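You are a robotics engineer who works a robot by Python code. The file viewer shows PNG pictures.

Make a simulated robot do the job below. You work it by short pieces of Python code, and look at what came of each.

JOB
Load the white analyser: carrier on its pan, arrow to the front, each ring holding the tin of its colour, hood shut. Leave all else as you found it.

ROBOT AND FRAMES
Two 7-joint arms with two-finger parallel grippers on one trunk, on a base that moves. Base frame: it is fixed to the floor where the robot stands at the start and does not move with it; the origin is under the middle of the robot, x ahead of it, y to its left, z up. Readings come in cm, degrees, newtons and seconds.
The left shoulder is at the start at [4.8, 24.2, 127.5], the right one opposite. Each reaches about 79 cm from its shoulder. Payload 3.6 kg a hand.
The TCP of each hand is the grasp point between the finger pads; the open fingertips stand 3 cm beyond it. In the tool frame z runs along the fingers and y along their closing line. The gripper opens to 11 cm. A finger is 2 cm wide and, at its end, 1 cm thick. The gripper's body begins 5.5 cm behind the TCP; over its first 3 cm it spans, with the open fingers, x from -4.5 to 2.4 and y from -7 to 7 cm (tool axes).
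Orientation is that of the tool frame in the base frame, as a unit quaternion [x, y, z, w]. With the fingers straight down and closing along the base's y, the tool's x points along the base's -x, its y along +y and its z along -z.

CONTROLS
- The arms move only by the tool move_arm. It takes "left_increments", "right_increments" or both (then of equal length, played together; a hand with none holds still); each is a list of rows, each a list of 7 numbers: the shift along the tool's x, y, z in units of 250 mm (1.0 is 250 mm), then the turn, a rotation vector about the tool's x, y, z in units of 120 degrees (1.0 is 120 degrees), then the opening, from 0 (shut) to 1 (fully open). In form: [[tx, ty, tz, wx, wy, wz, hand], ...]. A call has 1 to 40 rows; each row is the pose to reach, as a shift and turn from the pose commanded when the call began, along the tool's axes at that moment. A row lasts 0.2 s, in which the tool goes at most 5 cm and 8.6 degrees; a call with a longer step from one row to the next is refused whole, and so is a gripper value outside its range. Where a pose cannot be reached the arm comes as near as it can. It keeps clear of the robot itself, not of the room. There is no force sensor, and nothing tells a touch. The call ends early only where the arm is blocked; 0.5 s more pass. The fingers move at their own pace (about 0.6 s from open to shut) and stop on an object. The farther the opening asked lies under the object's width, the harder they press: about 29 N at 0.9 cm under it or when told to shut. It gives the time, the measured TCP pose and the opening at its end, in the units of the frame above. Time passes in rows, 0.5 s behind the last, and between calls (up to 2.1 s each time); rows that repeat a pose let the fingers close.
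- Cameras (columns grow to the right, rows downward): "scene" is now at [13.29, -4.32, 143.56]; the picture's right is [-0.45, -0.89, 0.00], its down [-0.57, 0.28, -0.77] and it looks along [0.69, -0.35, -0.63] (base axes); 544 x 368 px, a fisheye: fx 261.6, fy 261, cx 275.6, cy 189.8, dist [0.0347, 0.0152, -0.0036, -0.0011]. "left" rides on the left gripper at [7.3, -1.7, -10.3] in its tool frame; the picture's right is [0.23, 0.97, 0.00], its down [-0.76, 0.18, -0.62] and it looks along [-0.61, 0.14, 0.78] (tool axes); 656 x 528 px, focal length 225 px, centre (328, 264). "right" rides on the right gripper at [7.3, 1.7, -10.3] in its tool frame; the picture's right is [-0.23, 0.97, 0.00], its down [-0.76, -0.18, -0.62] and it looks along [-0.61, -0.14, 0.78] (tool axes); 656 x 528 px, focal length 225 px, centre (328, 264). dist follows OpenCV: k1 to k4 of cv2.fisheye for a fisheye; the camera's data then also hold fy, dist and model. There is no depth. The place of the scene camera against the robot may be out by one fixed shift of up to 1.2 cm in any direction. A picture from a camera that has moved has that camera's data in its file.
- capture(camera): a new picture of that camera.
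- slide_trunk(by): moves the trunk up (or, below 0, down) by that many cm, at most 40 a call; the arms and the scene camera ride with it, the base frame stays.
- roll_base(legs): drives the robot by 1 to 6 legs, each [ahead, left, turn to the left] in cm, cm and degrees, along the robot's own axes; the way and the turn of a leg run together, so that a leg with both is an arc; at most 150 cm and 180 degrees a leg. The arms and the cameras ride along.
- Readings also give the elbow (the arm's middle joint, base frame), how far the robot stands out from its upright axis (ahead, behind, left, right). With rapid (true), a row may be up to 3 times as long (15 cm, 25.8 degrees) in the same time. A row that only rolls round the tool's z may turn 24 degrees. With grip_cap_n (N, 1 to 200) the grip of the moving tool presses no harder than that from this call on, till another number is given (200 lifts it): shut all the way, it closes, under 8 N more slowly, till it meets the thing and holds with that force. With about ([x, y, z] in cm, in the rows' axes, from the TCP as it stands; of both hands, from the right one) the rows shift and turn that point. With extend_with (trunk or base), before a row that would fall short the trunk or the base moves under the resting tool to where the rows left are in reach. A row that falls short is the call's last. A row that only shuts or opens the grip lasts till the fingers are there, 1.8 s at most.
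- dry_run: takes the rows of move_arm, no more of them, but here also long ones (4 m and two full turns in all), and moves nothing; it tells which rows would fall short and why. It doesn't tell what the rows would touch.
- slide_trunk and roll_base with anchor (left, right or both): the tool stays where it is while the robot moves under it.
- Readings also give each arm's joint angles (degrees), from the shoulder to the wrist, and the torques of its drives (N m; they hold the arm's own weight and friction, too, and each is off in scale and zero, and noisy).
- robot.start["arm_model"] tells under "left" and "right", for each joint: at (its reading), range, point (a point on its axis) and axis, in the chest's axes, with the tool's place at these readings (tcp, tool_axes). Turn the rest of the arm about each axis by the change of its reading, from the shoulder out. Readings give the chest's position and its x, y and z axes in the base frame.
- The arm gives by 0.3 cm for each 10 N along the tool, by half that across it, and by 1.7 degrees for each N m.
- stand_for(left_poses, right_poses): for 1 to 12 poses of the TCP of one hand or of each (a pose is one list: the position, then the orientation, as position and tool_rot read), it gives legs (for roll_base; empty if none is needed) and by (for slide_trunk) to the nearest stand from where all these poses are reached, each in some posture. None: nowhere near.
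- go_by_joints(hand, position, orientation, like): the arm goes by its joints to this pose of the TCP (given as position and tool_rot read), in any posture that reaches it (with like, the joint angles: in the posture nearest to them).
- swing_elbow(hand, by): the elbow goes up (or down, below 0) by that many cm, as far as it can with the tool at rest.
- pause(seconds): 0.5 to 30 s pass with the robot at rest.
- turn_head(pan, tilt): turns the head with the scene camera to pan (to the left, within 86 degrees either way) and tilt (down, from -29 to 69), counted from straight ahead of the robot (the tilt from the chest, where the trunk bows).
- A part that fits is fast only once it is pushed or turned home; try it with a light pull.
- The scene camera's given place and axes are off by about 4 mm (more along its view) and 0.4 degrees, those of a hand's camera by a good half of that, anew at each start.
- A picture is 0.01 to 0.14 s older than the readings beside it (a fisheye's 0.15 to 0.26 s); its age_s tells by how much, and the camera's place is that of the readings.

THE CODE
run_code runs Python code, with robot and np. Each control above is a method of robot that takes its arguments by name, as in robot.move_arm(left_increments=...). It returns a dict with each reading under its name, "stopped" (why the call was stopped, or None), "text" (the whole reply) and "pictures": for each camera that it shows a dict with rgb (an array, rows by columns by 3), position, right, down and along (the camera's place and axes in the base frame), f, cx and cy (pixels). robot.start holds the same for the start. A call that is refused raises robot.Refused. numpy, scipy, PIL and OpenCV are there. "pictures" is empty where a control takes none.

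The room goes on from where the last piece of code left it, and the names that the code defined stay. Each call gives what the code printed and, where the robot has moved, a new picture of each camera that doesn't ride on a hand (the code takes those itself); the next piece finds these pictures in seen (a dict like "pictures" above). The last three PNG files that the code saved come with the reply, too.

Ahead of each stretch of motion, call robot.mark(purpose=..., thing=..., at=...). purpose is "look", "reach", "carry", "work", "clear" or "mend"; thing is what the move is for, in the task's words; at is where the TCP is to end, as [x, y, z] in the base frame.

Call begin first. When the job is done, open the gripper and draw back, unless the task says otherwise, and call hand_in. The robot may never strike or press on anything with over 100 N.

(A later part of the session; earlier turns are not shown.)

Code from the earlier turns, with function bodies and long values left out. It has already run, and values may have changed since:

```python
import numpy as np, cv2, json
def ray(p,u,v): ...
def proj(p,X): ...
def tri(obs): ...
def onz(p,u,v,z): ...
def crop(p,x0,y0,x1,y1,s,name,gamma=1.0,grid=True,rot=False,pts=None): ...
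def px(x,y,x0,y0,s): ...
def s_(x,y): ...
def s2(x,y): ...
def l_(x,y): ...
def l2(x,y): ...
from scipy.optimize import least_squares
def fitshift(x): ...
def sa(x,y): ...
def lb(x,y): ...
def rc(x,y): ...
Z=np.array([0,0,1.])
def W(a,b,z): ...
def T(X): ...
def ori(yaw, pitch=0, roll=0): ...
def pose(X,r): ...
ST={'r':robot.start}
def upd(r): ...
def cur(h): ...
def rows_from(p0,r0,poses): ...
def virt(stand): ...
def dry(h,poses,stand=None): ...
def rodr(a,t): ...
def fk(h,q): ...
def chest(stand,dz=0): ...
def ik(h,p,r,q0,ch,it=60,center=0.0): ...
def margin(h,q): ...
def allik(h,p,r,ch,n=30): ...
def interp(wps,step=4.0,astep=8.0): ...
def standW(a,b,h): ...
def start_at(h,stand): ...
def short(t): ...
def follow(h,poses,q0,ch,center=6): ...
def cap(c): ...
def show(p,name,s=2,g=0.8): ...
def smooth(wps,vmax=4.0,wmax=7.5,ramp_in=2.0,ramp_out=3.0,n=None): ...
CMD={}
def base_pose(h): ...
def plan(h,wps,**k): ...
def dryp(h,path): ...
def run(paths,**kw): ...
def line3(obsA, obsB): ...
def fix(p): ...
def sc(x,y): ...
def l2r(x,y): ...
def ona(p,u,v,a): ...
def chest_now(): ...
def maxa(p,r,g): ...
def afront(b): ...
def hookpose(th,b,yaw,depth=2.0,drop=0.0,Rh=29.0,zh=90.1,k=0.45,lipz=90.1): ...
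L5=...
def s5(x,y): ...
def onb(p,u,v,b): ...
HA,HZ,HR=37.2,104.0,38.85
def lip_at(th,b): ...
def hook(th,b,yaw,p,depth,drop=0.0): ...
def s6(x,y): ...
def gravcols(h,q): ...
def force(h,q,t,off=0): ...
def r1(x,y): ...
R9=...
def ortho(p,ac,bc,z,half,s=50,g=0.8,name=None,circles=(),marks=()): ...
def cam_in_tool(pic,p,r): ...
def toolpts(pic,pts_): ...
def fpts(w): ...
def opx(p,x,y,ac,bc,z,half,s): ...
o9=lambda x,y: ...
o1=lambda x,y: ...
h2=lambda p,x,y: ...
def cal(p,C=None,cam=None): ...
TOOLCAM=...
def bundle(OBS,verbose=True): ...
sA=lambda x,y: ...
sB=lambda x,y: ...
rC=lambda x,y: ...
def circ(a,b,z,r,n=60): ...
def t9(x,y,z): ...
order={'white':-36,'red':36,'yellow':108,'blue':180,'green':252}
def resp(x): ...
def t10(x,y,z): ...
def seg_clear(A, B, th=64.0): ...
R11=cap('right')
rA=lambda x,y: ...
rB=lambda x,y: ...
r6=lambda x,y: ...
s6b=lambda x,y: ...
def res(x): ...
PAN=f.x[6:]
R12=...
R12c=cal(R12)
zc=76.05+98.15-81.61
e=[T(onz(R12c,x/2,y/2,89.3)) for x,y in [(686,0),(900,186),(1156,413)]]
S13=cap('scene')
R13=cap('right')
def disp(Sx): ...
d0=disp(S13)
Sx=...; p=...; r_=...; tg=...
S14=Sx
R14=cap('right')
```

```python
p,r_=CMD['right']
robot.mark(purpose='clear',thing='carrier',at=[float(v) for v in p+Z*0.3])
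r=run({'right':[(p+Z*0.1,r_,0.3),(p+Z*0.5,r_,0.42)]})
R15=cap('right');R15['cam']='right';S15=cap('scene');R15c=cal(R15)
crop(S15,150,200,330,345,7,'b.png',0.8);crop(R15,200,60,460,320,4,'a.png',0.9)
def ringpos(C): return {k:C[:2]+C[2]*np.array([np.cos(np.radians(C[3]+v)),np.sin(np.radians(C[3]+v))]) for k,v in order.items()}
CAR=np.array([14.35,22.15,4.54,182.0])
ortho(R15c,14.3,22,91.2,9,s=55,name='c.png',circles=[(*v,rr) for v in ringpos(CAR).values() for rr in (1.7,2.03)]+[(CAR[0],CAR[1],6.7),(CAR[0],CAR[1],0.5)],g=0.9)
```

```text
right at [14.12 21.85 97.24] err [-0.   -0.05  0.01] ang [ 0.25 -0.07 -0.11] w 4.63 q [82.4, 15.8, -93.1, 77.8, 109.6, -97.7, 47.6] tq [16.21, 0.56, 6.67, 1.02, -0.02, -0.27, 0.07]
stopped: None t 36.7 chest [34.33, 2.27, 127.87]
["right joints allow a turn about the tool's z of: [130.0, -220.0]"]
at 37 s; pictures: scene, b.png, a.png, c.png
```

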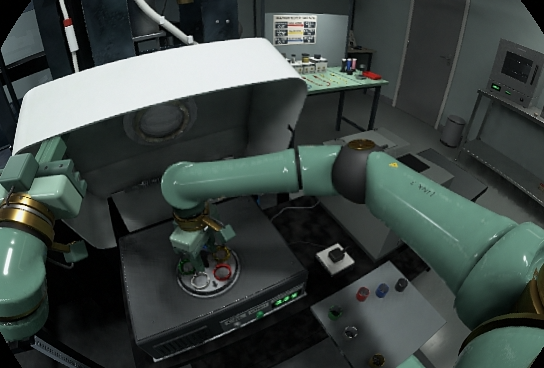

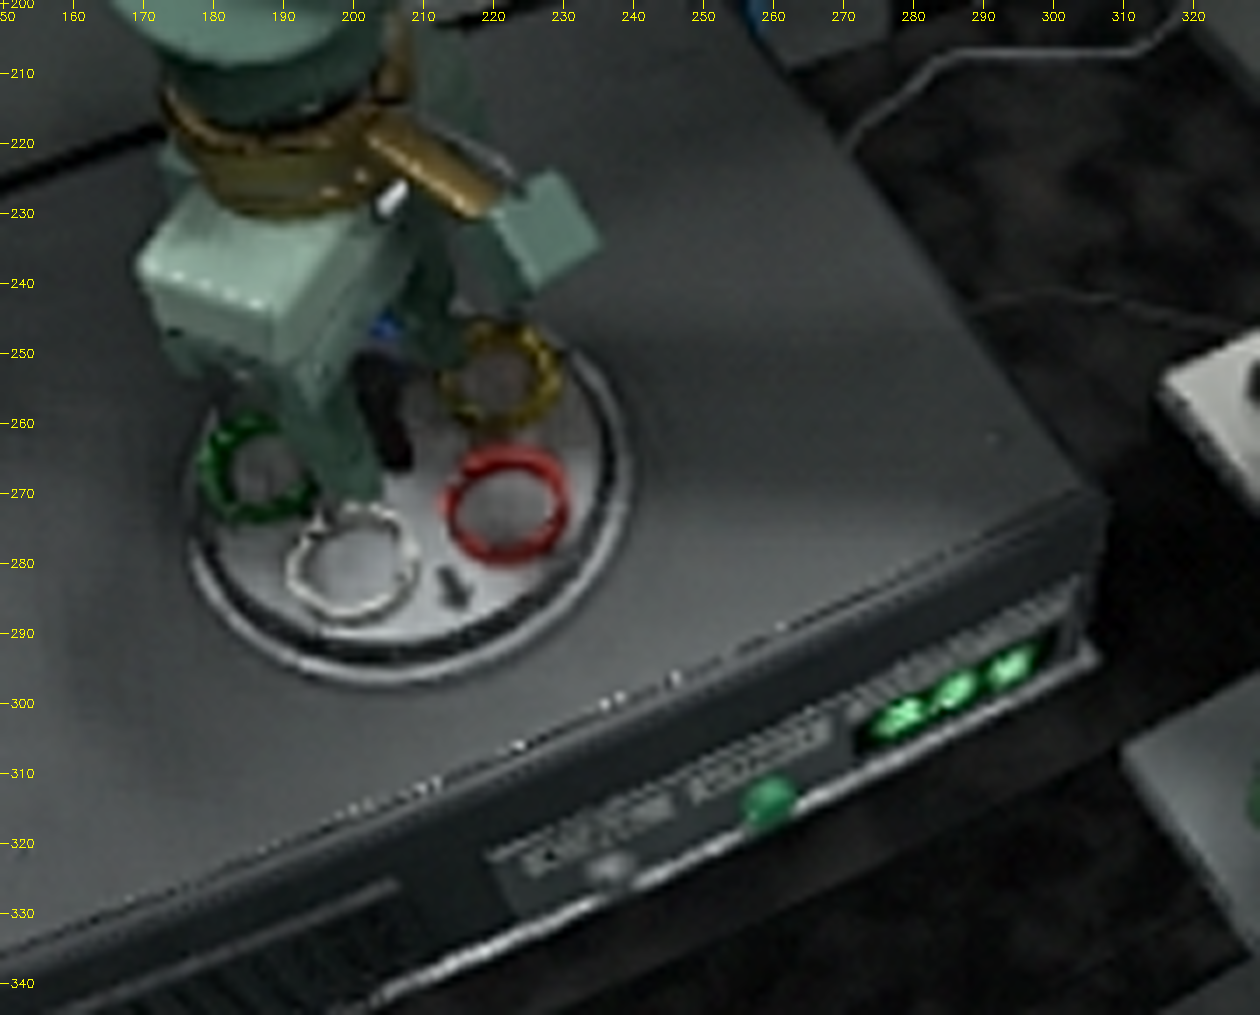

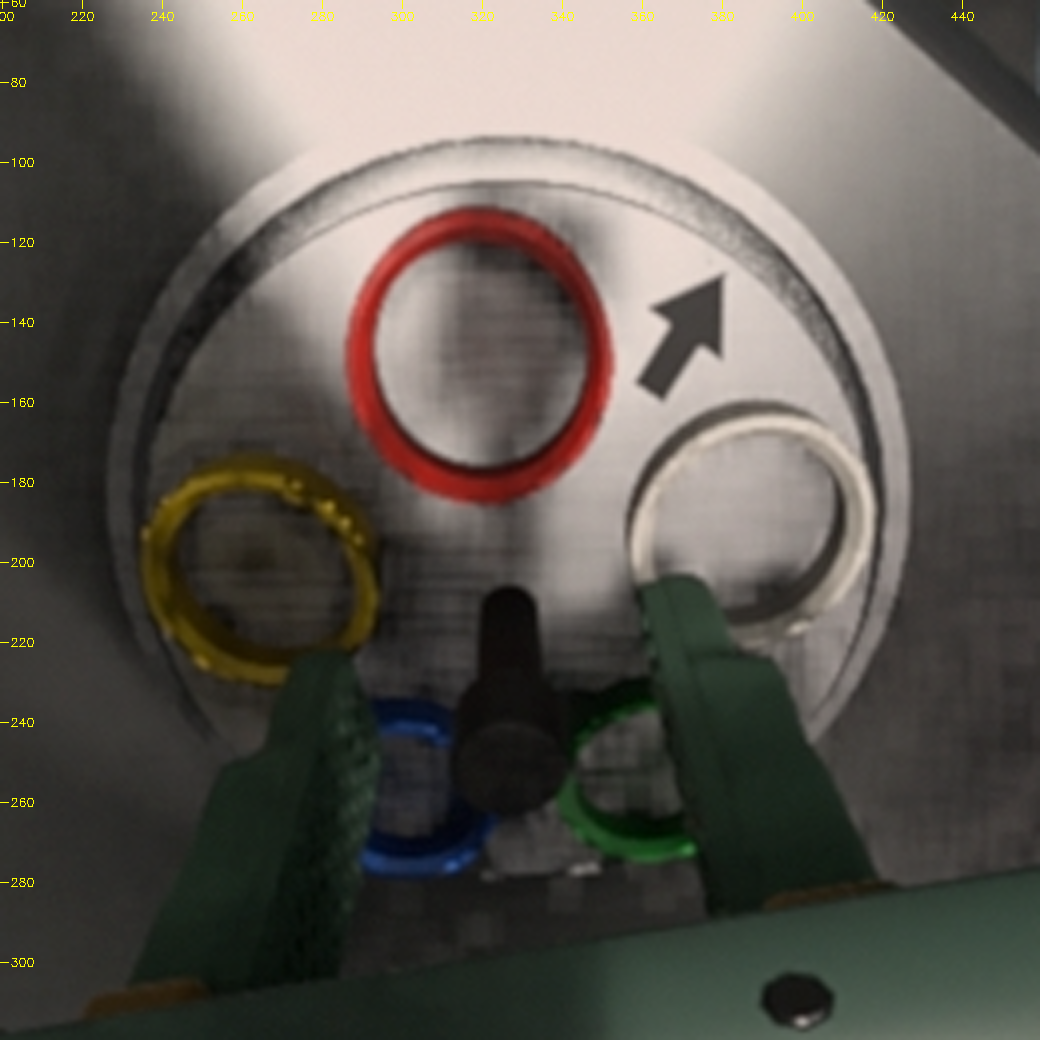

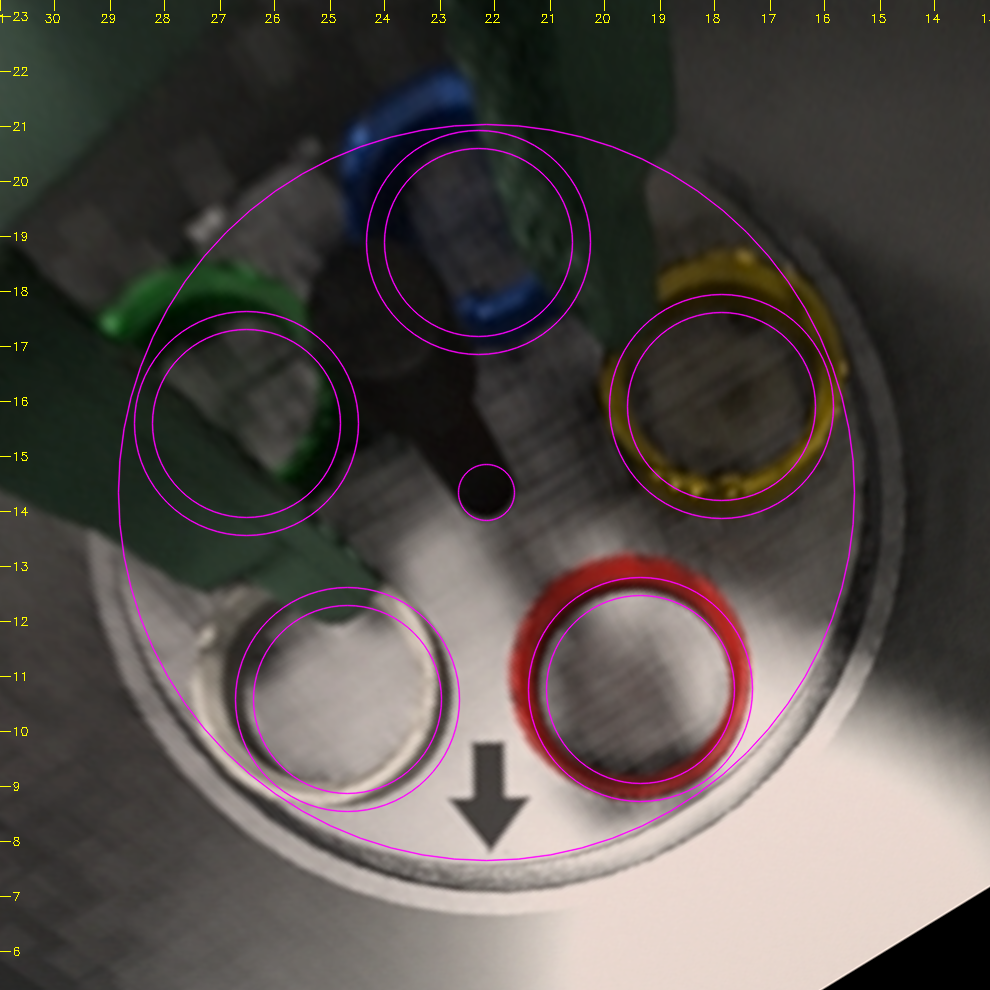

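```python
ortho(R15c,14.3,22,92.6,8,s=60,name='c.png',circles=[(*v,rr) for v in ringpos(CAR).values() for rr in (1.7,2.03)],g=0.7)
R9c,R11c=cal(R9),cal(R11)
def cyl(pic,a,b,z0,z1,r,n=40): return np.vstack([proj(pic,circ(a,b,z0,r,n)),proj(pic,circ(a,b,z1,r,n))])
from scipy.spatial import ConvexHull
def sdist(poly,pts_):
    H=ConvexHull(poly);return (pts_@H.equations[:,:2].T+H.equations[:,2]).max(1)
def colmask(pic,col):
    im=pic['rgb'].astype(float)+4;r,g,b=im[...,0],im[...,1],im[...,2];s=r+g+b
    return {'red':(r-np.maximum(g,b))/s,'green':(g-np.maximum(r,b))/s,'blue':(b-np.maximum(r,g))/s,'yellow':(np.minimum(r,g)-b)/s}[col]
def edgefit(pics,x0,model,span=3.0,it=3,prior=None,excl=None):
    # generic silhouette fit: model(pic,x)->point set whose convex hull is the outline
    x=np.array(x0,float)
    for k in range(it):
        E=[]
        for pic in pics:
            im=cv2.GaussianBlur(pic['rgb'].astype(np.float32),(0,0),0.6)
            pp=model(pic,x);H=ConvexHull(pp);v=pp[H.vertices];v2=np.roll(v,-1,0);es=[]
            for A_,B_ in zip(v,v2):
                Ln=np.linalg.norm(B_-A_);tn=(B_-A_)/Ln;nn=np.array([tn[1],-tn[0]])
                for s in np.arange(0.5,max(1,round(Ln/2)))/max(1,round(Ln/2)):
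                    c=A_+(B_-A_)*s
                    if not(4<c[0]<im.shape[1]-5 and 4<c[1]<im.shape[0]-5): continue
                    if excl is not None and excl(pic,c): continue
                    ts=np.arange(-span,span+.01,0.25)*(1 if k==0 else 0.6);q_=(c+ts[:,None]*nn).astype(np.float32)
                    pr=cv2.remap(im,q_[None,:,0],q_[None,:,1],cv2.INTER_CUBIC)[0]
                    gr=np.linalg.norm(np.gradient(pr,ts,axis=0),axis=1);j=gr.argmax()
                    if 0<j<len(ts)-1 and gr[j]>4: es.append(q_[j])
            E.append(np.array(es,float))
        def res(x):
            out=[sdist(model(pic,x),e)/0.4 for pic,e in zip(pics,E) if len(e)]
            if prior is not None: out.append((x-x0)/np.array(prior))
            return np.concatenate(out)
        f=least_squares(res,x,loss='cauchy');x=f.x
    return x,E,np.median(np.abs(f.fun))*0.4
tinm=lambda pic,x:cyl(pic,x[0],x[1],x[2],x[3],x[4])
TIN={}
for k,(a,b) in dict(red=(-4.67,-13.74),blue=(-6.96,-19.45),green=(-5.2,-3.7)).items():
    x,E,m=edgefit([R9c,R11c],np.array([a,b,75.2,78.5,1.5]),tinm,prior=[1,1,.3,.5,.3]);TIN[k]=x;print(k,x,m,[len(e) for e in E])
crop(R9,410,0,656,260,4,'a.png',0.8,pts=np.vstack([tinm(R9c,x) for x in TIN.values()]))
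crop(R11,50,0,300,170,5,'b.png',0.8,pts=np.vstack([tinm(R11c,x) for x in TIN.values()]))
```

```text
red [ -4.4  -13.98  75.08  78.06   1.56] 0.3587275208804215 [74, 50]
blue [ -6.76 -19.64  75.11  78.25   1.52] 0.39720858139608595 [57, 67]
green [-4.99 -3.75 75.11 78.09  1.57] 0.3137879434784878 [78, 43]
at 37 s; pictures: c.png, a.png, b.png
```

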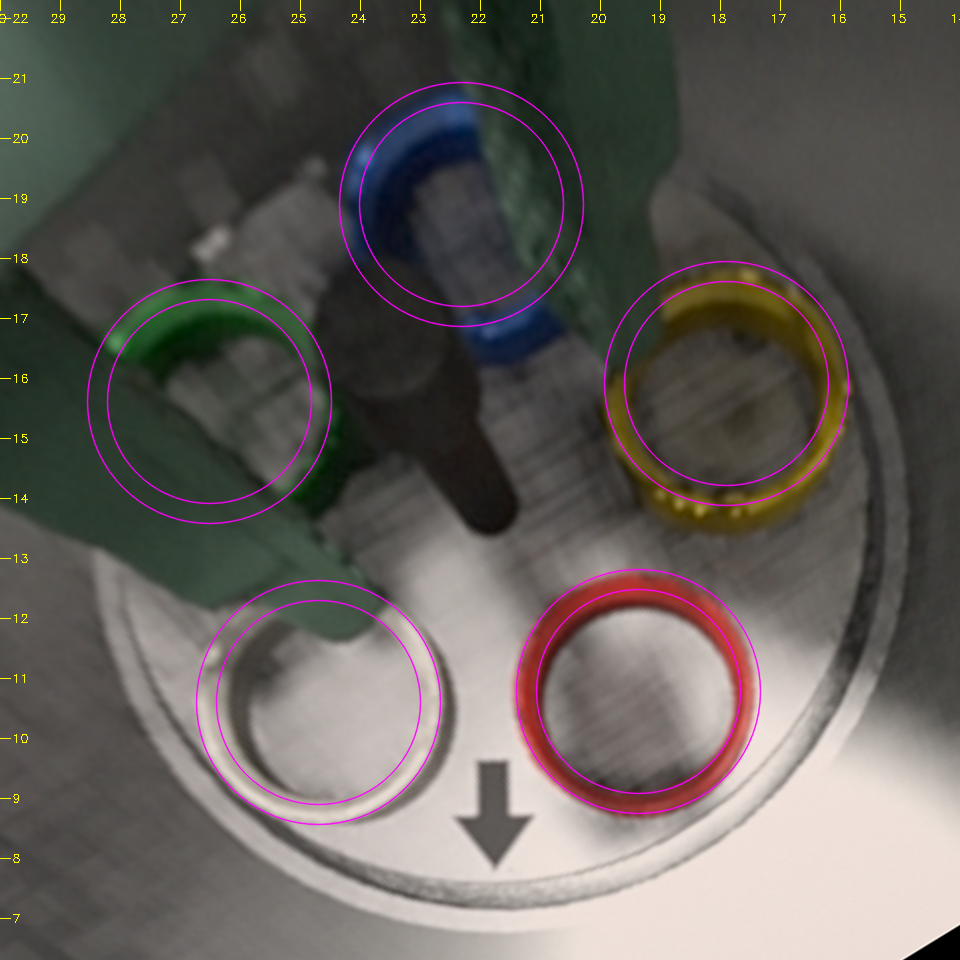

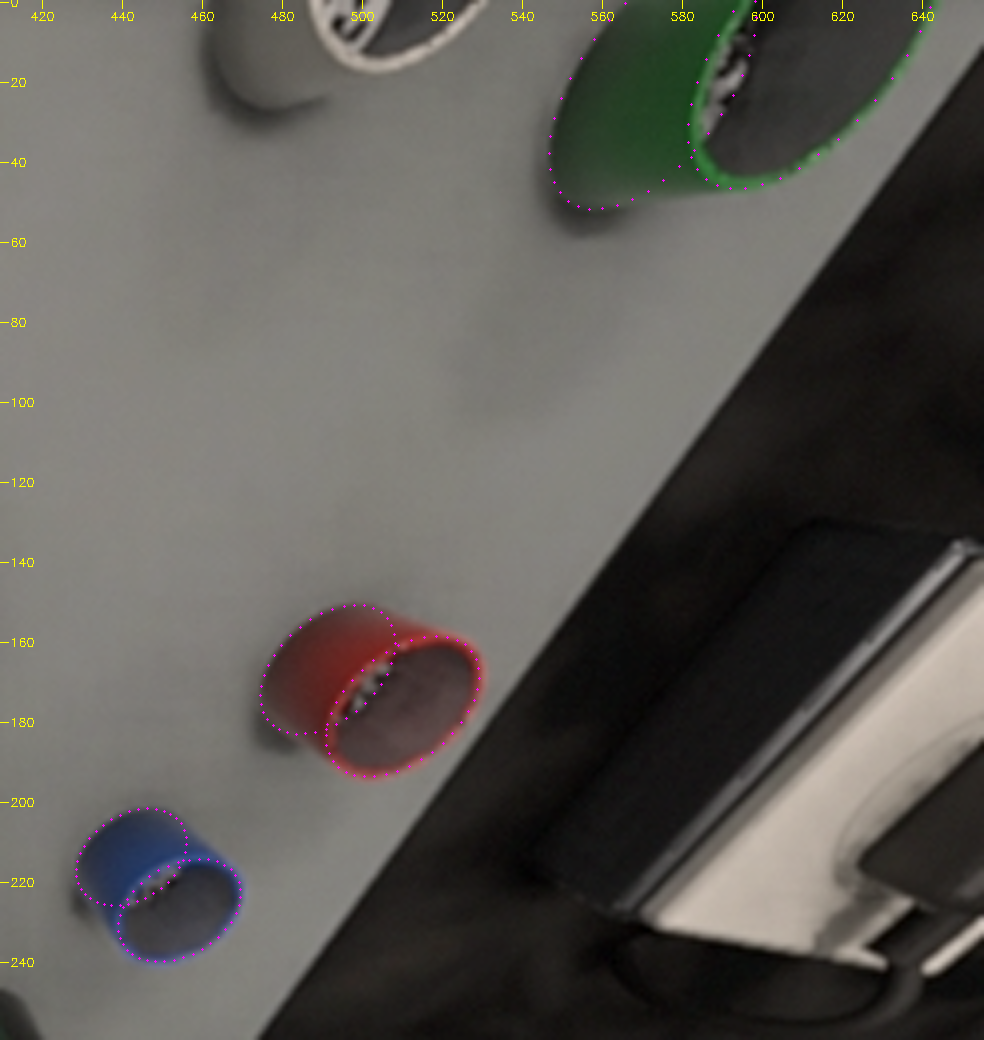

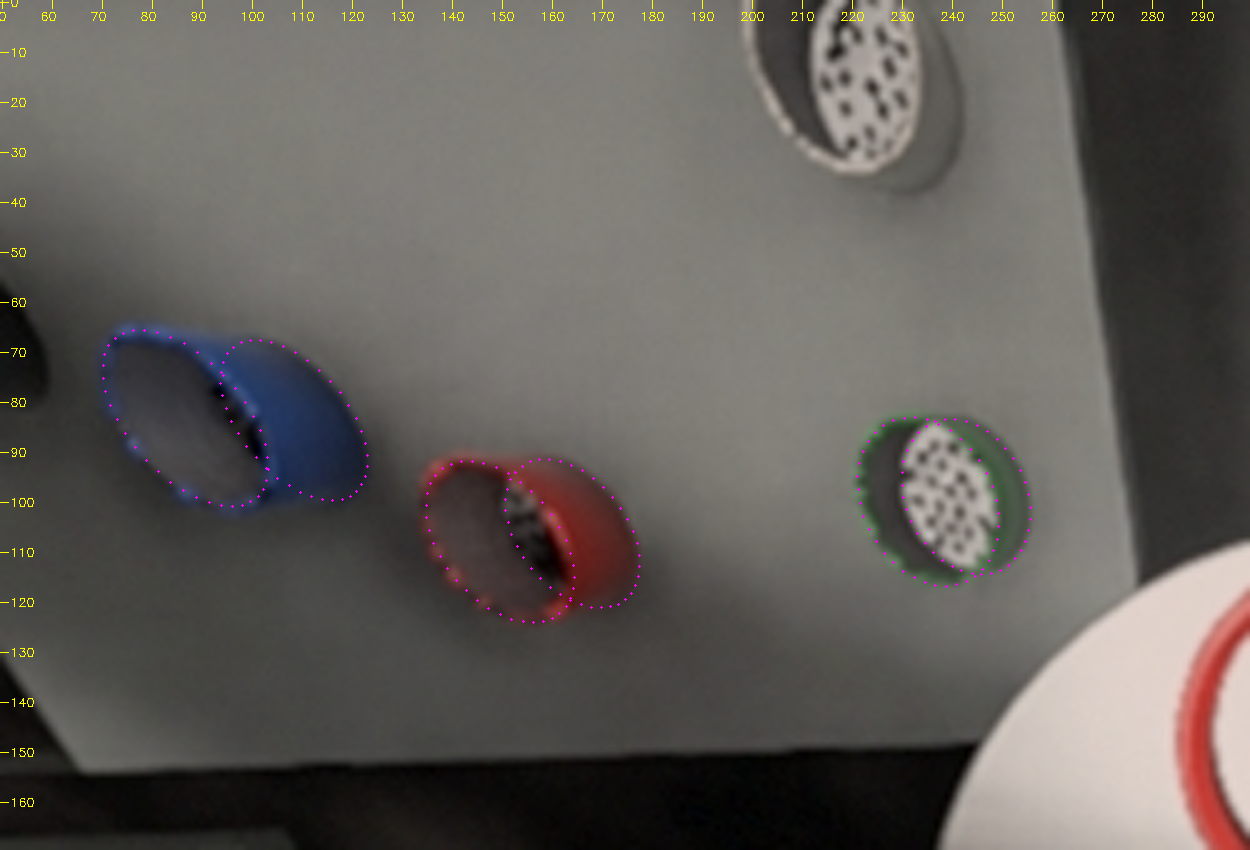

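```python
GZ=79.75;OPEN=0.44
def safe_run(h,path,purpose,thing,at=None,**kw):
    t=dryp(h,path)
    if not t.startswith('every'): print('NOT RUN',t);return None
    robot.mark(purpose=purpose,thing=thing,at=[float(v) for v in (path[-1][0] if at is None else at)])
    r=run({h:path},**kw);print('elbow',T(r[h+'_elbow']),'left',T(r['left_position']));return r
CMD.pop('right',None)
a,b=TIN['blue'][:2]
wps=[(W(12.5,20.2,100.6),ori(44),OPEN),(W(3,8,100.5),ori(35),OPEN),(W(-3.5,-8,95),ori(24),OPEN),(W(a+0.3,b+1,87),ori(16),OPEN),(W(a,b,83.5),ori(15),OPEN)]
path=plan('right',wps,vmax=4.0)
print(len(path),[T(p[0]).round(1).tolist() for p in path[:5]])
r=safe_run('right',path,'reach','blue tin',at=W(a,b,GZ))
Rb=cap('right');Rb['cam']='right';show(Rb,'a.png')
```

```text
17 [[13.8, 21.6, 98.1], [12.8, 20.5, 100.5], [10.2, 17.6, 100.6], [7.7, 14.7, 100.6], [5.4, 11.7, 100.5]]
right at [ -6.54 -19.42  83.13] err [ 0.22  0.22 -0.37] ang [-0.34  0.02 -0.  ] w 4.82 q [60.3, 80.7, -102.5, 100.7, 86.6, -53.9, 26.5] tq [5.21, 7.38, 4.93, 0.97, -0.07, -0.2, 0.05]
stopped: None t 41.3 chest [34.31, 2.26, 127.87]
["right joints allow a turn about the tool's z of: [140.0, -190.0]"]
elbow [-25.65 -26.36 123.03] left [ 11.36  37.53 130.57]
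at 41 s; pictures: scene, a.png
```

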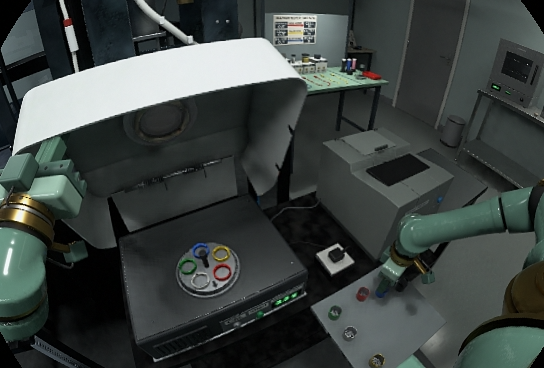

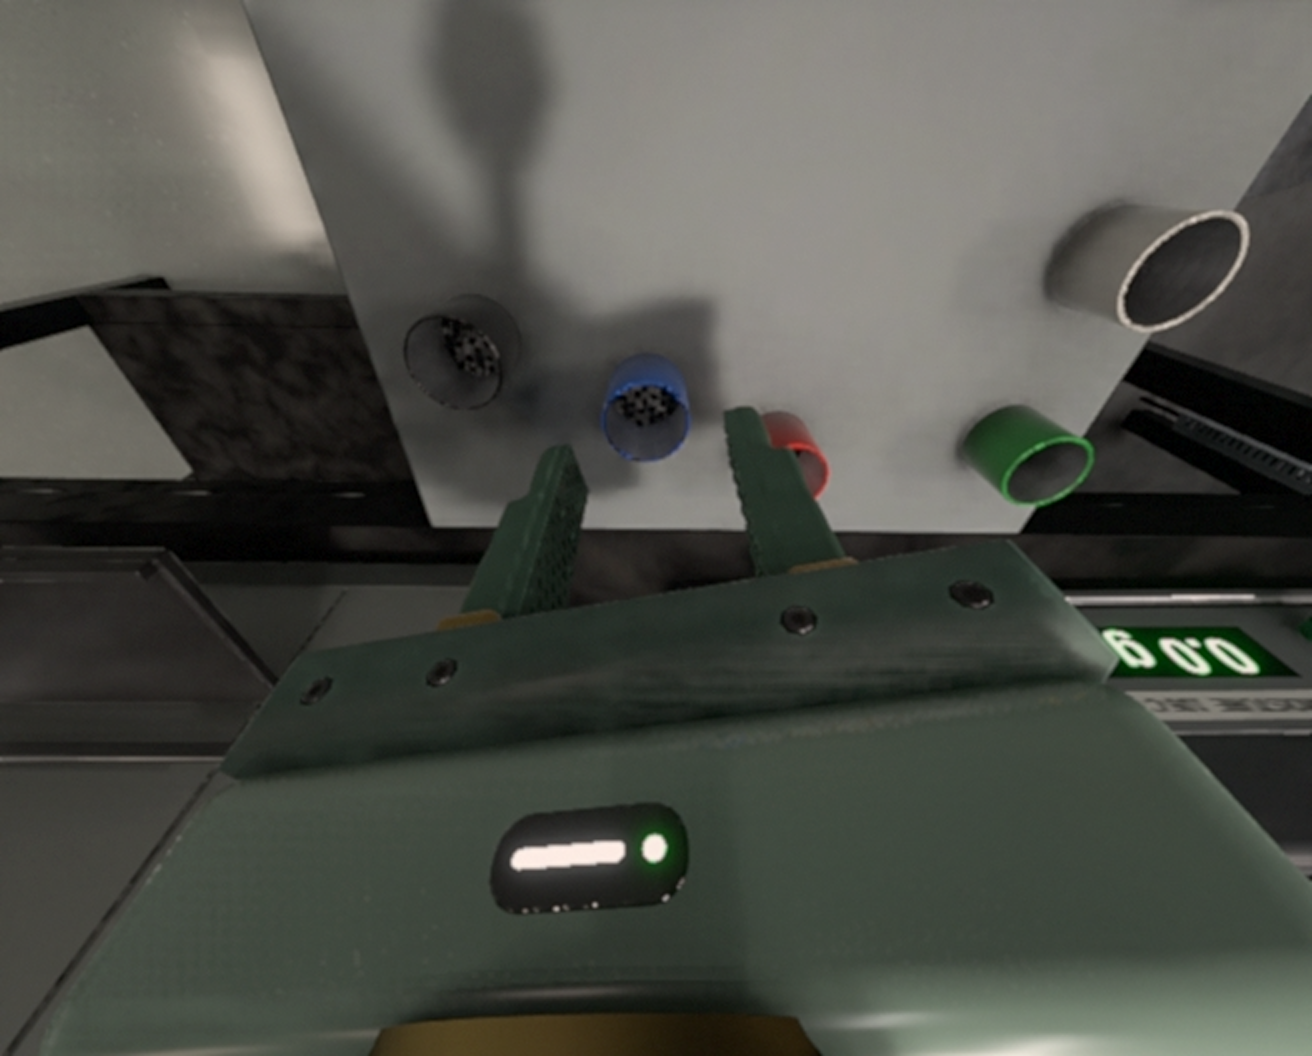

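```python
Rbc=cal(Rb)
def tinm2(pic,x): return np.vstack([proj(pic,circ(x[0],x[1],x[2],x[4],40)),proj(pic,circ(x[0],x[1],x[3],x[5],40))])
x,E,m=edgefit([Rbc,R9c,R11c],np.r_[TIN['blue'],1.55],tinm2,prior=[1,1,.3,.5,.3,.3]);print(x,m)
xb,E,m=edgefit([Rbc],x,tinm2,prior=[1,1,.03,.03,.03,.03]);print(xb,m)
crop(Rb,270,160,380,250,10,'a.png',0.55,pts=tinm2(Rbc,xb))
for k,x0 in dict(green=np.r_[TIN['green'],1.55],white=np.array([-11.6,-4.0,75.1,78.2,1.52,1.55])).items():
    x,E,m=edgefit([Rbc,R9c,R11c],x0,tinm2,span=5,it=4,prior=[1,1,.3,.5,.3,.3]);print(k,x,m);TIN[k]=x
crop(Rb,470,90,640,270,6,'b.png',0.8,pts=np.vstack([tinm2(Rbc,TIN[k]) for k in('green','white')]))
```

```text
[ -6.72 -19.67  75.2   78.37   1.59   1.51] 0.3460670547894402
[ -6.72 -19.67  75.2   78.37   1.6    1.53] 0.2305352900798141
green [-5.03 -3.74 75.24 78.17  1.61  1.54] 0.4418814581634365
white [-12.02  -3.7   74.83  78.31   1.61   1.44] 0.48053366370800177
at 41 s; pictures: a.png, b.png
```

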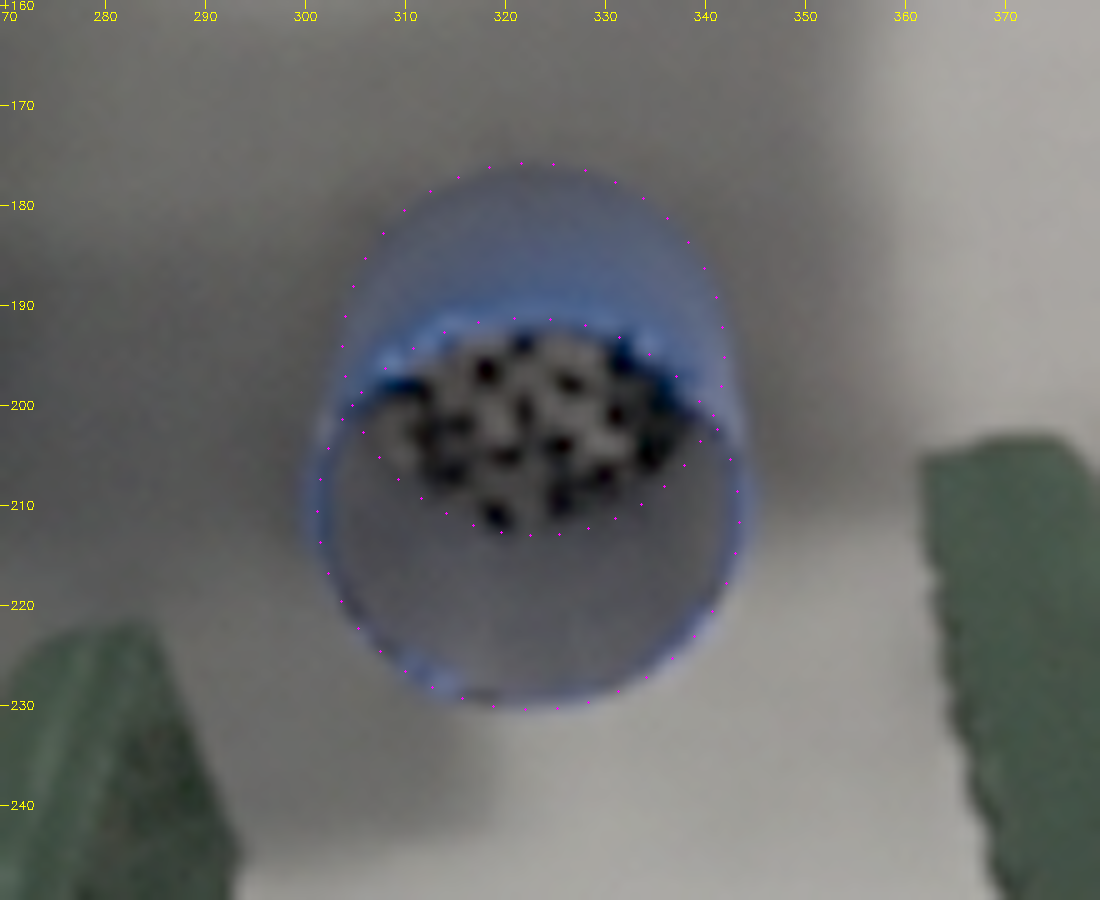

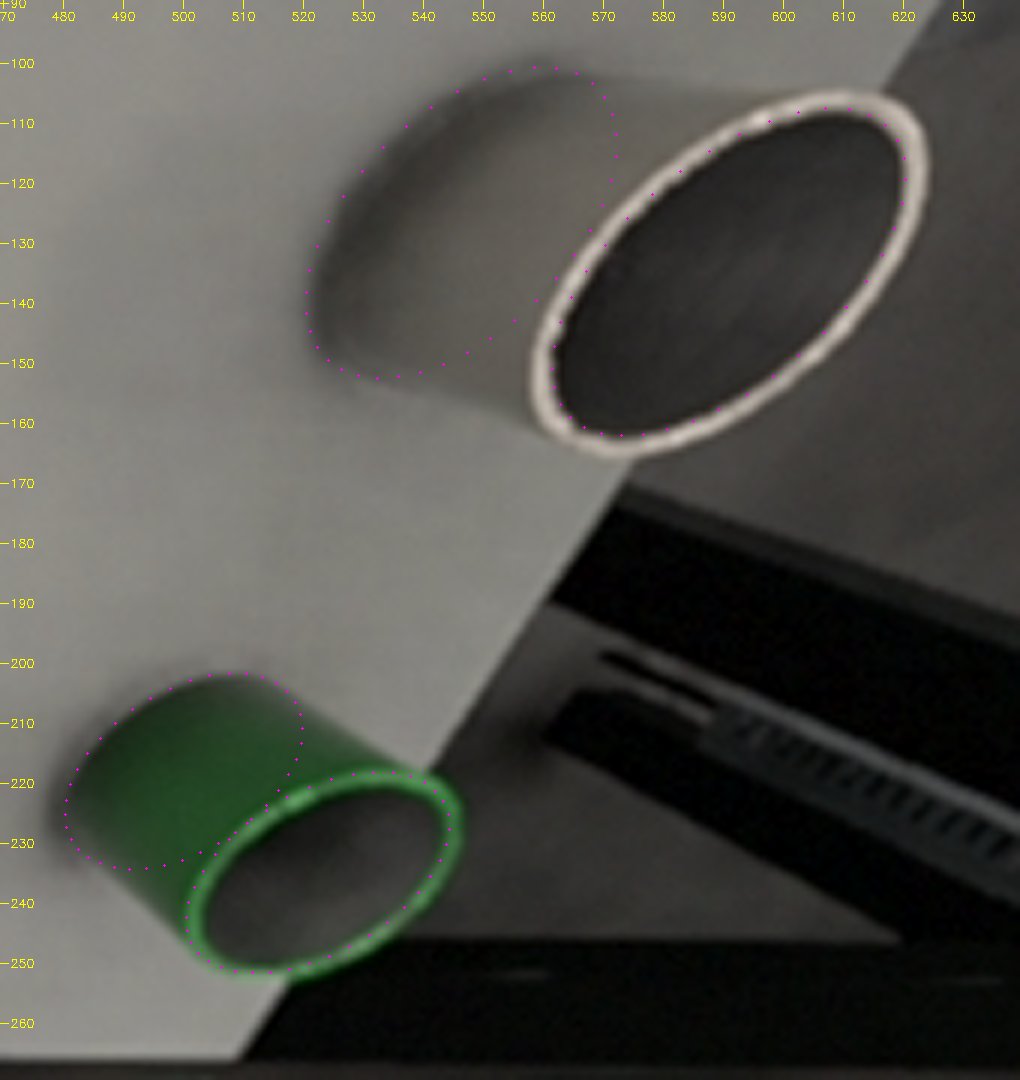

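```python
GZ=79.85
def grasp(col,a,b,yaw):
    CMD.pop('right',None);tg=W(a,b,GZ)
    path=plan('right',[(tg,ori(yaw),0.40)],vmax=2.2,ramp_in=1,ramp_out=2)
    robot.mark(purpose='reach',thing=col+' tin',at=[float(v) for v in tg])
    r=run({'right':path+[(tg,ori(yaw),0.0)]},grip_cap_n=12)
    pic=cap('right');pic['cam']='right';pic['tcp']=cur('right');return pic
Gb=grasp('blue',-6.72,-19.67,15)
Gbc=cal(Gb)
crop(Gb,270,170,390,290,9,'a.png',0.5,pts=tinm2(Gbc,np.array([-6.72,-19.67,75.2,78.35,1.6,1.6])))
```

```text
right at [ -6.75 -19.87  80.15] err [-0.03 -0.2   0.3 ] ang [ 0.47  0.2  -0.  ] w 3.04 q [56.8, 77.0, -103.4, 95.8, 83.1, -48.4, 26.1] tq [5.07, 7.84, 4.39, 1.1, -0.14, -0.08, 0.09]
stopped: None t 43.4 chest [34.3, 2.28, 127.87]
["right joints allow a turn about the tool's z of: [140.0, -190.0]"]
at 43 s; pictures: scene, a.png
```

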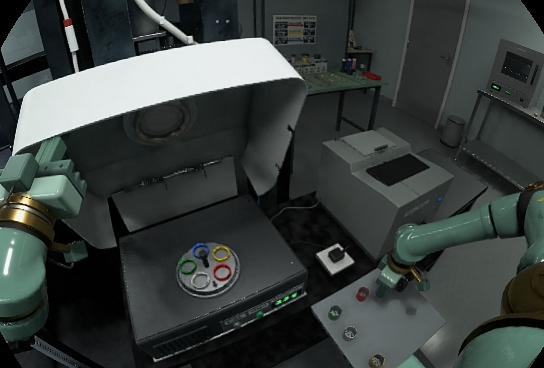

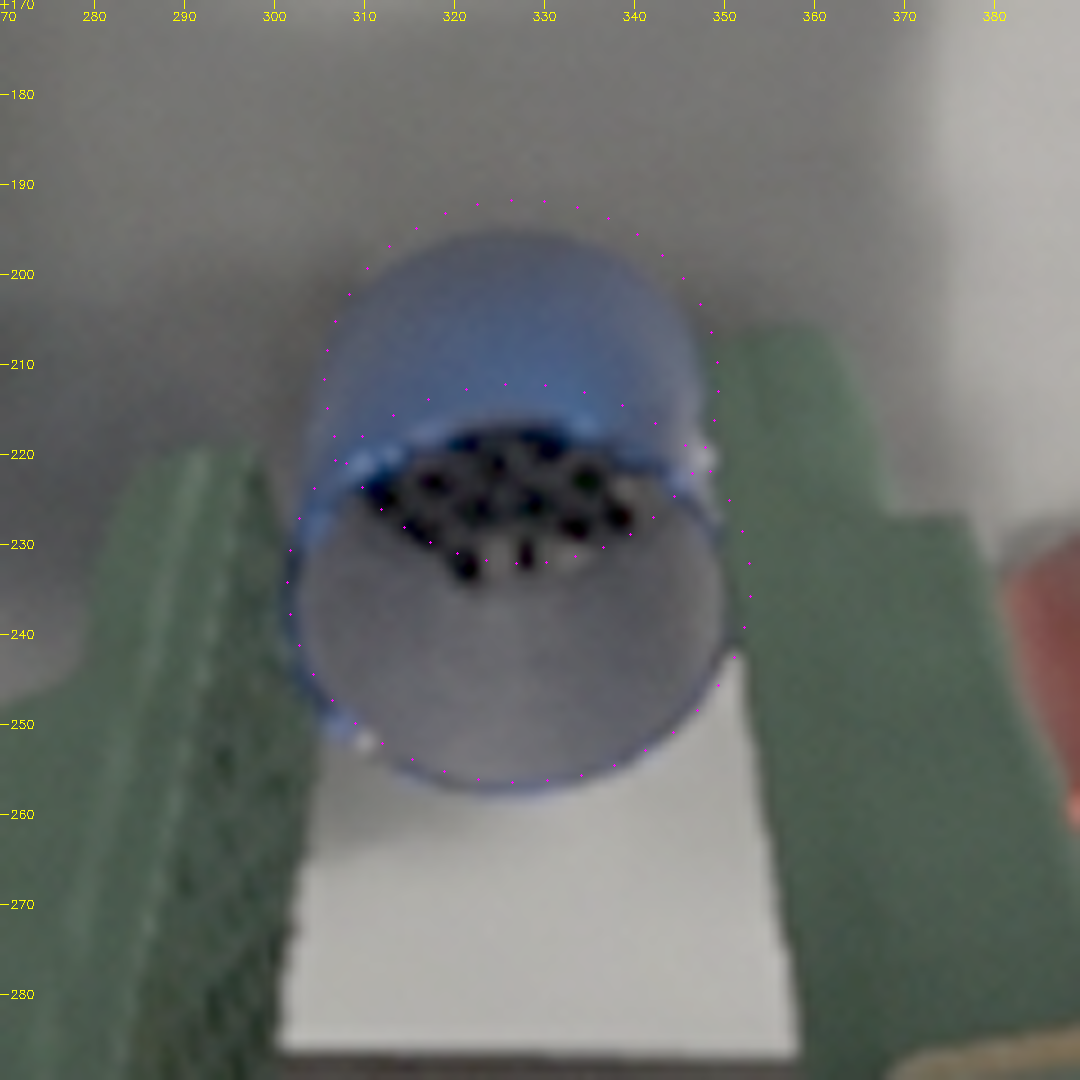

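```python
TC=cal(TOOLCAM)
def synth(pic,p,r):
    q=dict(pic);q.update(position=p+r.apply(TC['position']),right=r.apply(TC['right']),down=r.apply(TC['down']),along=r.apply(TC['along']));return q
def snap():
    pic=cap('right');p,r=cur('right');q=synth(pic,p,r);q['tcp']=(p,r);q['w']=ST['r']['right_width'];return q
def handmask(w,tin=None,dil=3):
    m=np.zeros((528,656),np.uint8)
    for s in(-1,1):
        for zs,th in [((3.05,-5.5),1.2),((0.7,-5.5),1.95)]:
            pp=proj(TC,[[x,s*(w/2+d),z] for x in(-1.05,1.05) for d in(0.1,th) for z in zs]);cv2.fillConvexPoly(m,cv2.convexHull(pp.astype(np.int32)),1)
    cv2.fillPoly(m,[np.array([[150,325],[507,268],[560,330],[656,440],[656,528],[0,528],[108,385]],np.int32)],1)
    if tin is not None: cv2.fillConvexPoly(m,cv2.convexHull(tin_tool(None,tin).astype(np.int32)),1)
    return cv2.dilate(m,np.ones((2*dil+1,2*dil+1),np.uint8))
TR,THT=1.57,3.15
def tin_tool(pic,x,n=48):
    t=np.linspace(0,2*np.pi,n);return proj(TC,np.vstack([np.c_[x[0]+TR*np.cos(t),x[1]+TR*np.sin(t),np.full(n,z)] for z in(x[2],x[2]-THT)]))
def ringm(pic,c,z,ro,h,n=48): return np.vstack([proj(pic,circ(c[0],c[1],z,ro,n)),proj(pic,circ(c[0],c[1],z+h,ro,n))])
def edges_on_hull(pic,pp,span,bad):
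    im=pic.setdefault('blur',cv2.GaussianBlur(pic['rgb'].astype(np.float32),(0,0),0.6))
    H=ConvexHull(pp);v=pp[H.vertices];v2=np.roll(v,-1,0);es=[]
    for A_,B_ in zip(v,v2):
        Ln=np.linalg.norm(B_-A_);tn=(B_-A_)/Ln;nn=np.array([tn[1],-tn[0]]);k=max(1,round(Ln/2.5))
        for s in np.arange(0.5,k)/k:
            c=A_+(B_-A_)*s
            if not(6<c[0]<650 and 6<c[1]<520) or bad[int(c[1]),int(c[0])]: continue
            ts=np.arange(-span,span+.01,0.2);q_=(c+ts[:,None]*nn).astype(np.float32)
            pr=cv2.remap(im,q_[None,:,0],q_[None,:,1],cv2.INTER_CUBIC)[0]
            ch=(pr+6)/(pr+6).sum(1,keepdims=True)*300
            gr=np.linalg.norm(np.gradient(ch,ts,axis=0),axis=1) if bad.dtype==np.uint8 else np.linalg.norm(np.gradient(pr,ts,axis=0),axis=1)
            gr=np.convolve(gr,np.ones(3)/3,'same');j=gr.argmax()
            if 1<j<len(ts)-2 and gr[j]>3: es.append(q_[j])
    return np.array(es,float).reshape(-1,2)
RING=dict(ro=2.03,h=1.3,pr=4.54)
def fit_carrier(pic,x0,mask,placed=(),free_geom=False,cols=('red','yellow','blue','green'),prior=(.5,.5,.3,2)):
    x0=np.r_[x0,RING['ro'],RING['h'],RING['pr']];x=x0.copy()
    pr_=np.r_[prior,(0.2,0.3,0.2) if free_geom else (1e-3,)*3]
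    def mdl(x,k): return ringm(pic,ringpos([x[0],x[1],x[6],x[3]])[k],x[2],x[4],x[5])
    for span in (4,2.5,1.8):
        m=mask.copy();rp=ringpos([x[0],x[1],x[6],x[3]]);m2=np.zeros_like(m)
        cv2.fillConvexPoly(m2,cv2.convexHull(cyl(pic,x[0],x[1],x[2],x[2]+5.5,0.9).astype(np.int32)),1)
        for k in placed: cv2.fillConvexPoly(m2,cv2.convexHull(cyl(pic,*rp[k],x[2]+1.3,x[2]+3.2,1.6).astype(np.int32)),1)
        m|=cv2.dilate(m2,np.ones((7,7),np.uint8))
        E={k:edges_on_hull(pic,mdl(x,k),span,m) for k in cols}
        f=least_squares(lambda x:np.concatenate([sdist(mdl(x,k),e)/0.4 for k,e in E.items() if len(e)]+[(x-x0)/pr_]),x,loss='cauchy',x_scale=pr_);x=f.x
    return x,E,np.median(np.abs(f.fun))*0.4
x,E,m=fit_carrier(cal(R9),[-20.4,-17.8,76.05,70.5],handmask(4.66),free_geom=True);print(x,m,{k:len(e) for k,e in E.items()})
x,E,m=fit_carrier(R15c,[14.35,22.15,91.2,182],handmask(4.63),free_geom=True);print(x,m,{k:len(e) for k,e in E.items()})
crop(R15,220,90,440,300,5,'a.png',0.7,pts=np.vstack(list(E.values())))
def fit_tin(pic,w):
    x=np.array([0,0,4.7]);x0=x.copy();m=handmask(w,dil=1)
    for span in (5,3,2):
        e=edges_on_hull(pic,tin_tool(None,x),span,m)
        f=least_squares(lambda x:np.r_[sdist(tin_tool(None,x),e)/0.4,(x-x0)/[.5,.1,.3]],x,loss='cauchy');x=f.x
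    return x,e,np.median(np.abs(f.fun))*0.4
xt,e,m=fit_tin(Gb,3.04);print(xt,len(e),m)
crop(Gb,270,170,390,290,9,'b.png',0.5,pts=np.vstack([tin_tool(None,xt)]))
```

```text
[-20.37 -17.87  76.05  70.79   1.98   0.76   4.56] 0.2522331155320785 {'red': 49, 'yellow': 49, 'blue': 40, 'green': 24}
[ 14.44  22.18  91.22 180.85   1.98   1.21   4.58] 0.22438491033401853 {'red': 95, 'yellow': 50, 'blue': 12, 'green': 16}
[-0.21 -0.05  5.02] 43 0.42229226121978947
at 43 s; pictures: a.png, b.png
```

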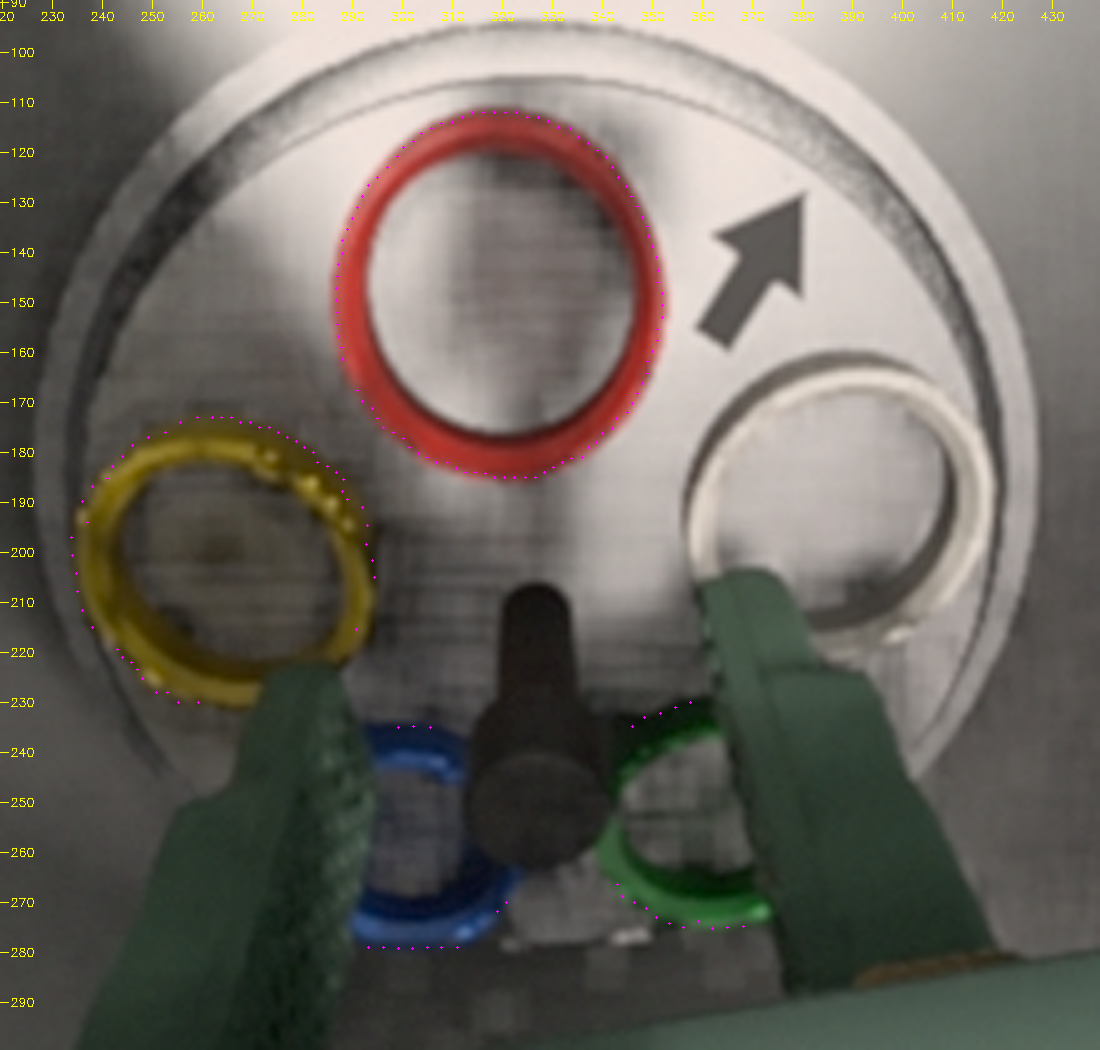

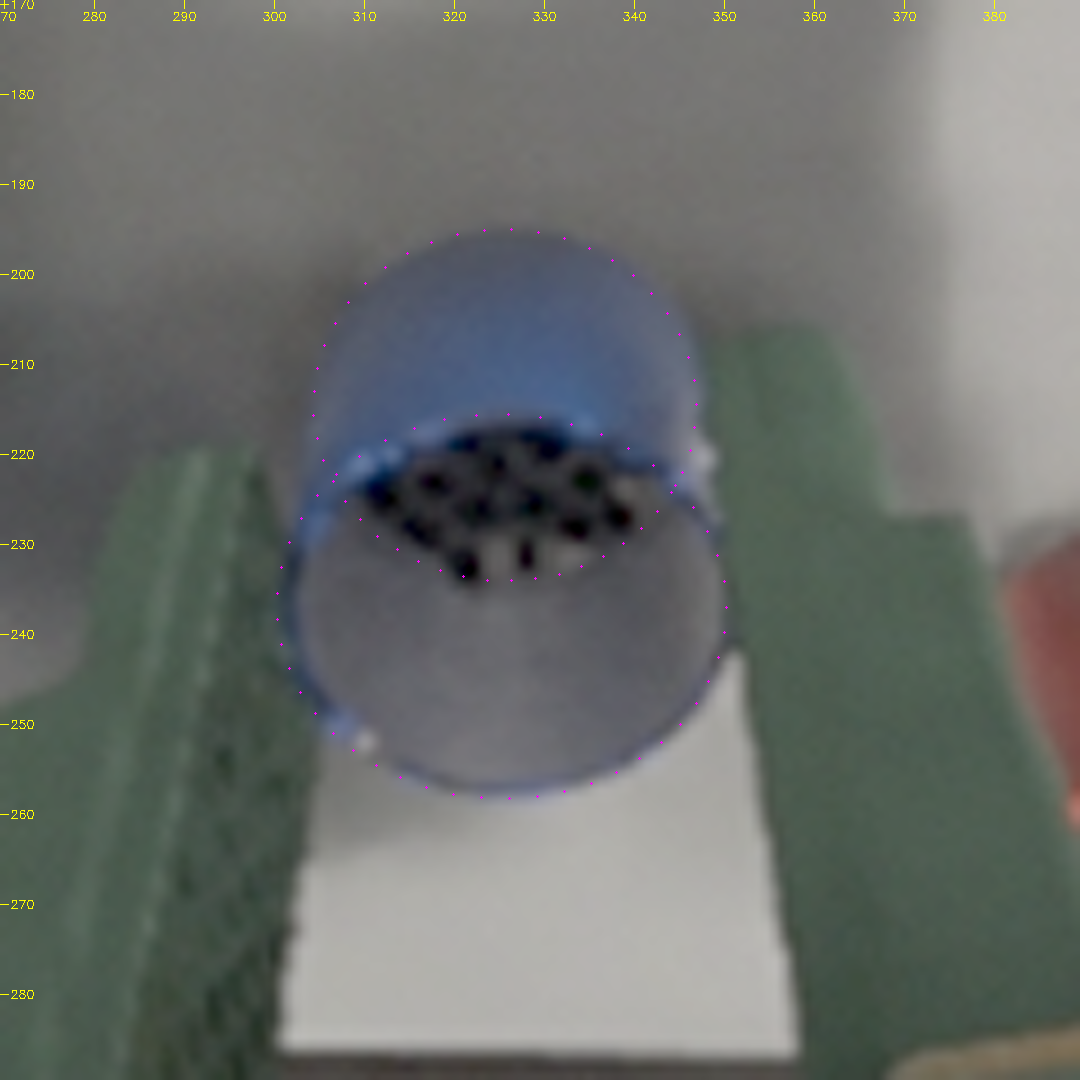

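```python
RING.update(ro=1.99,h=1.15,pr=4.57)
def rothood(q_,dth):
    t=np.radians(dth);v=np.array([q_[0]-HA,q_[2]-HZ]);return np.array([HA+v[0]*np.cos(t)+v[1]*np.sin(t),q_[1],HZ-v[0]*np.sin(t)+v[1]*np.cos(t)])
L5c=cal(L5,cam='left');Sx=cal(cap('scene'),cam='scene')
for nm,uv in [('ring centre',(442,388)),('ring front',(420,455)),('ring back',(465,322)),('disc front',(425,497))]:
    q_=onb(L5c,uv[0]/2,uv[1]/2,22.0);q2=rothood(q_,49.3);print(nm,q_,q2,proj(Sx,W(*q2))[0])
crop(Sx,100,70,230,170,8,'a.png',0.55)
```

```text
ring centre [ 14.27  22.   106.8 ] [ 24.37  22.   123.21] [163.66 124.48]
ring front [ 11.26  22.   109.81] [ 24.69  22.   127.45] [158.73 102.98]
ring back [ 17.34  22.   103.9 ] [ 24.18  22.   118.99] [168.52 144.29]
disc front [ 10.78  22.   112.93] [ 26.74  22.   129.85] [155.29  87.76]
at 43 s; pictures: a.png
```

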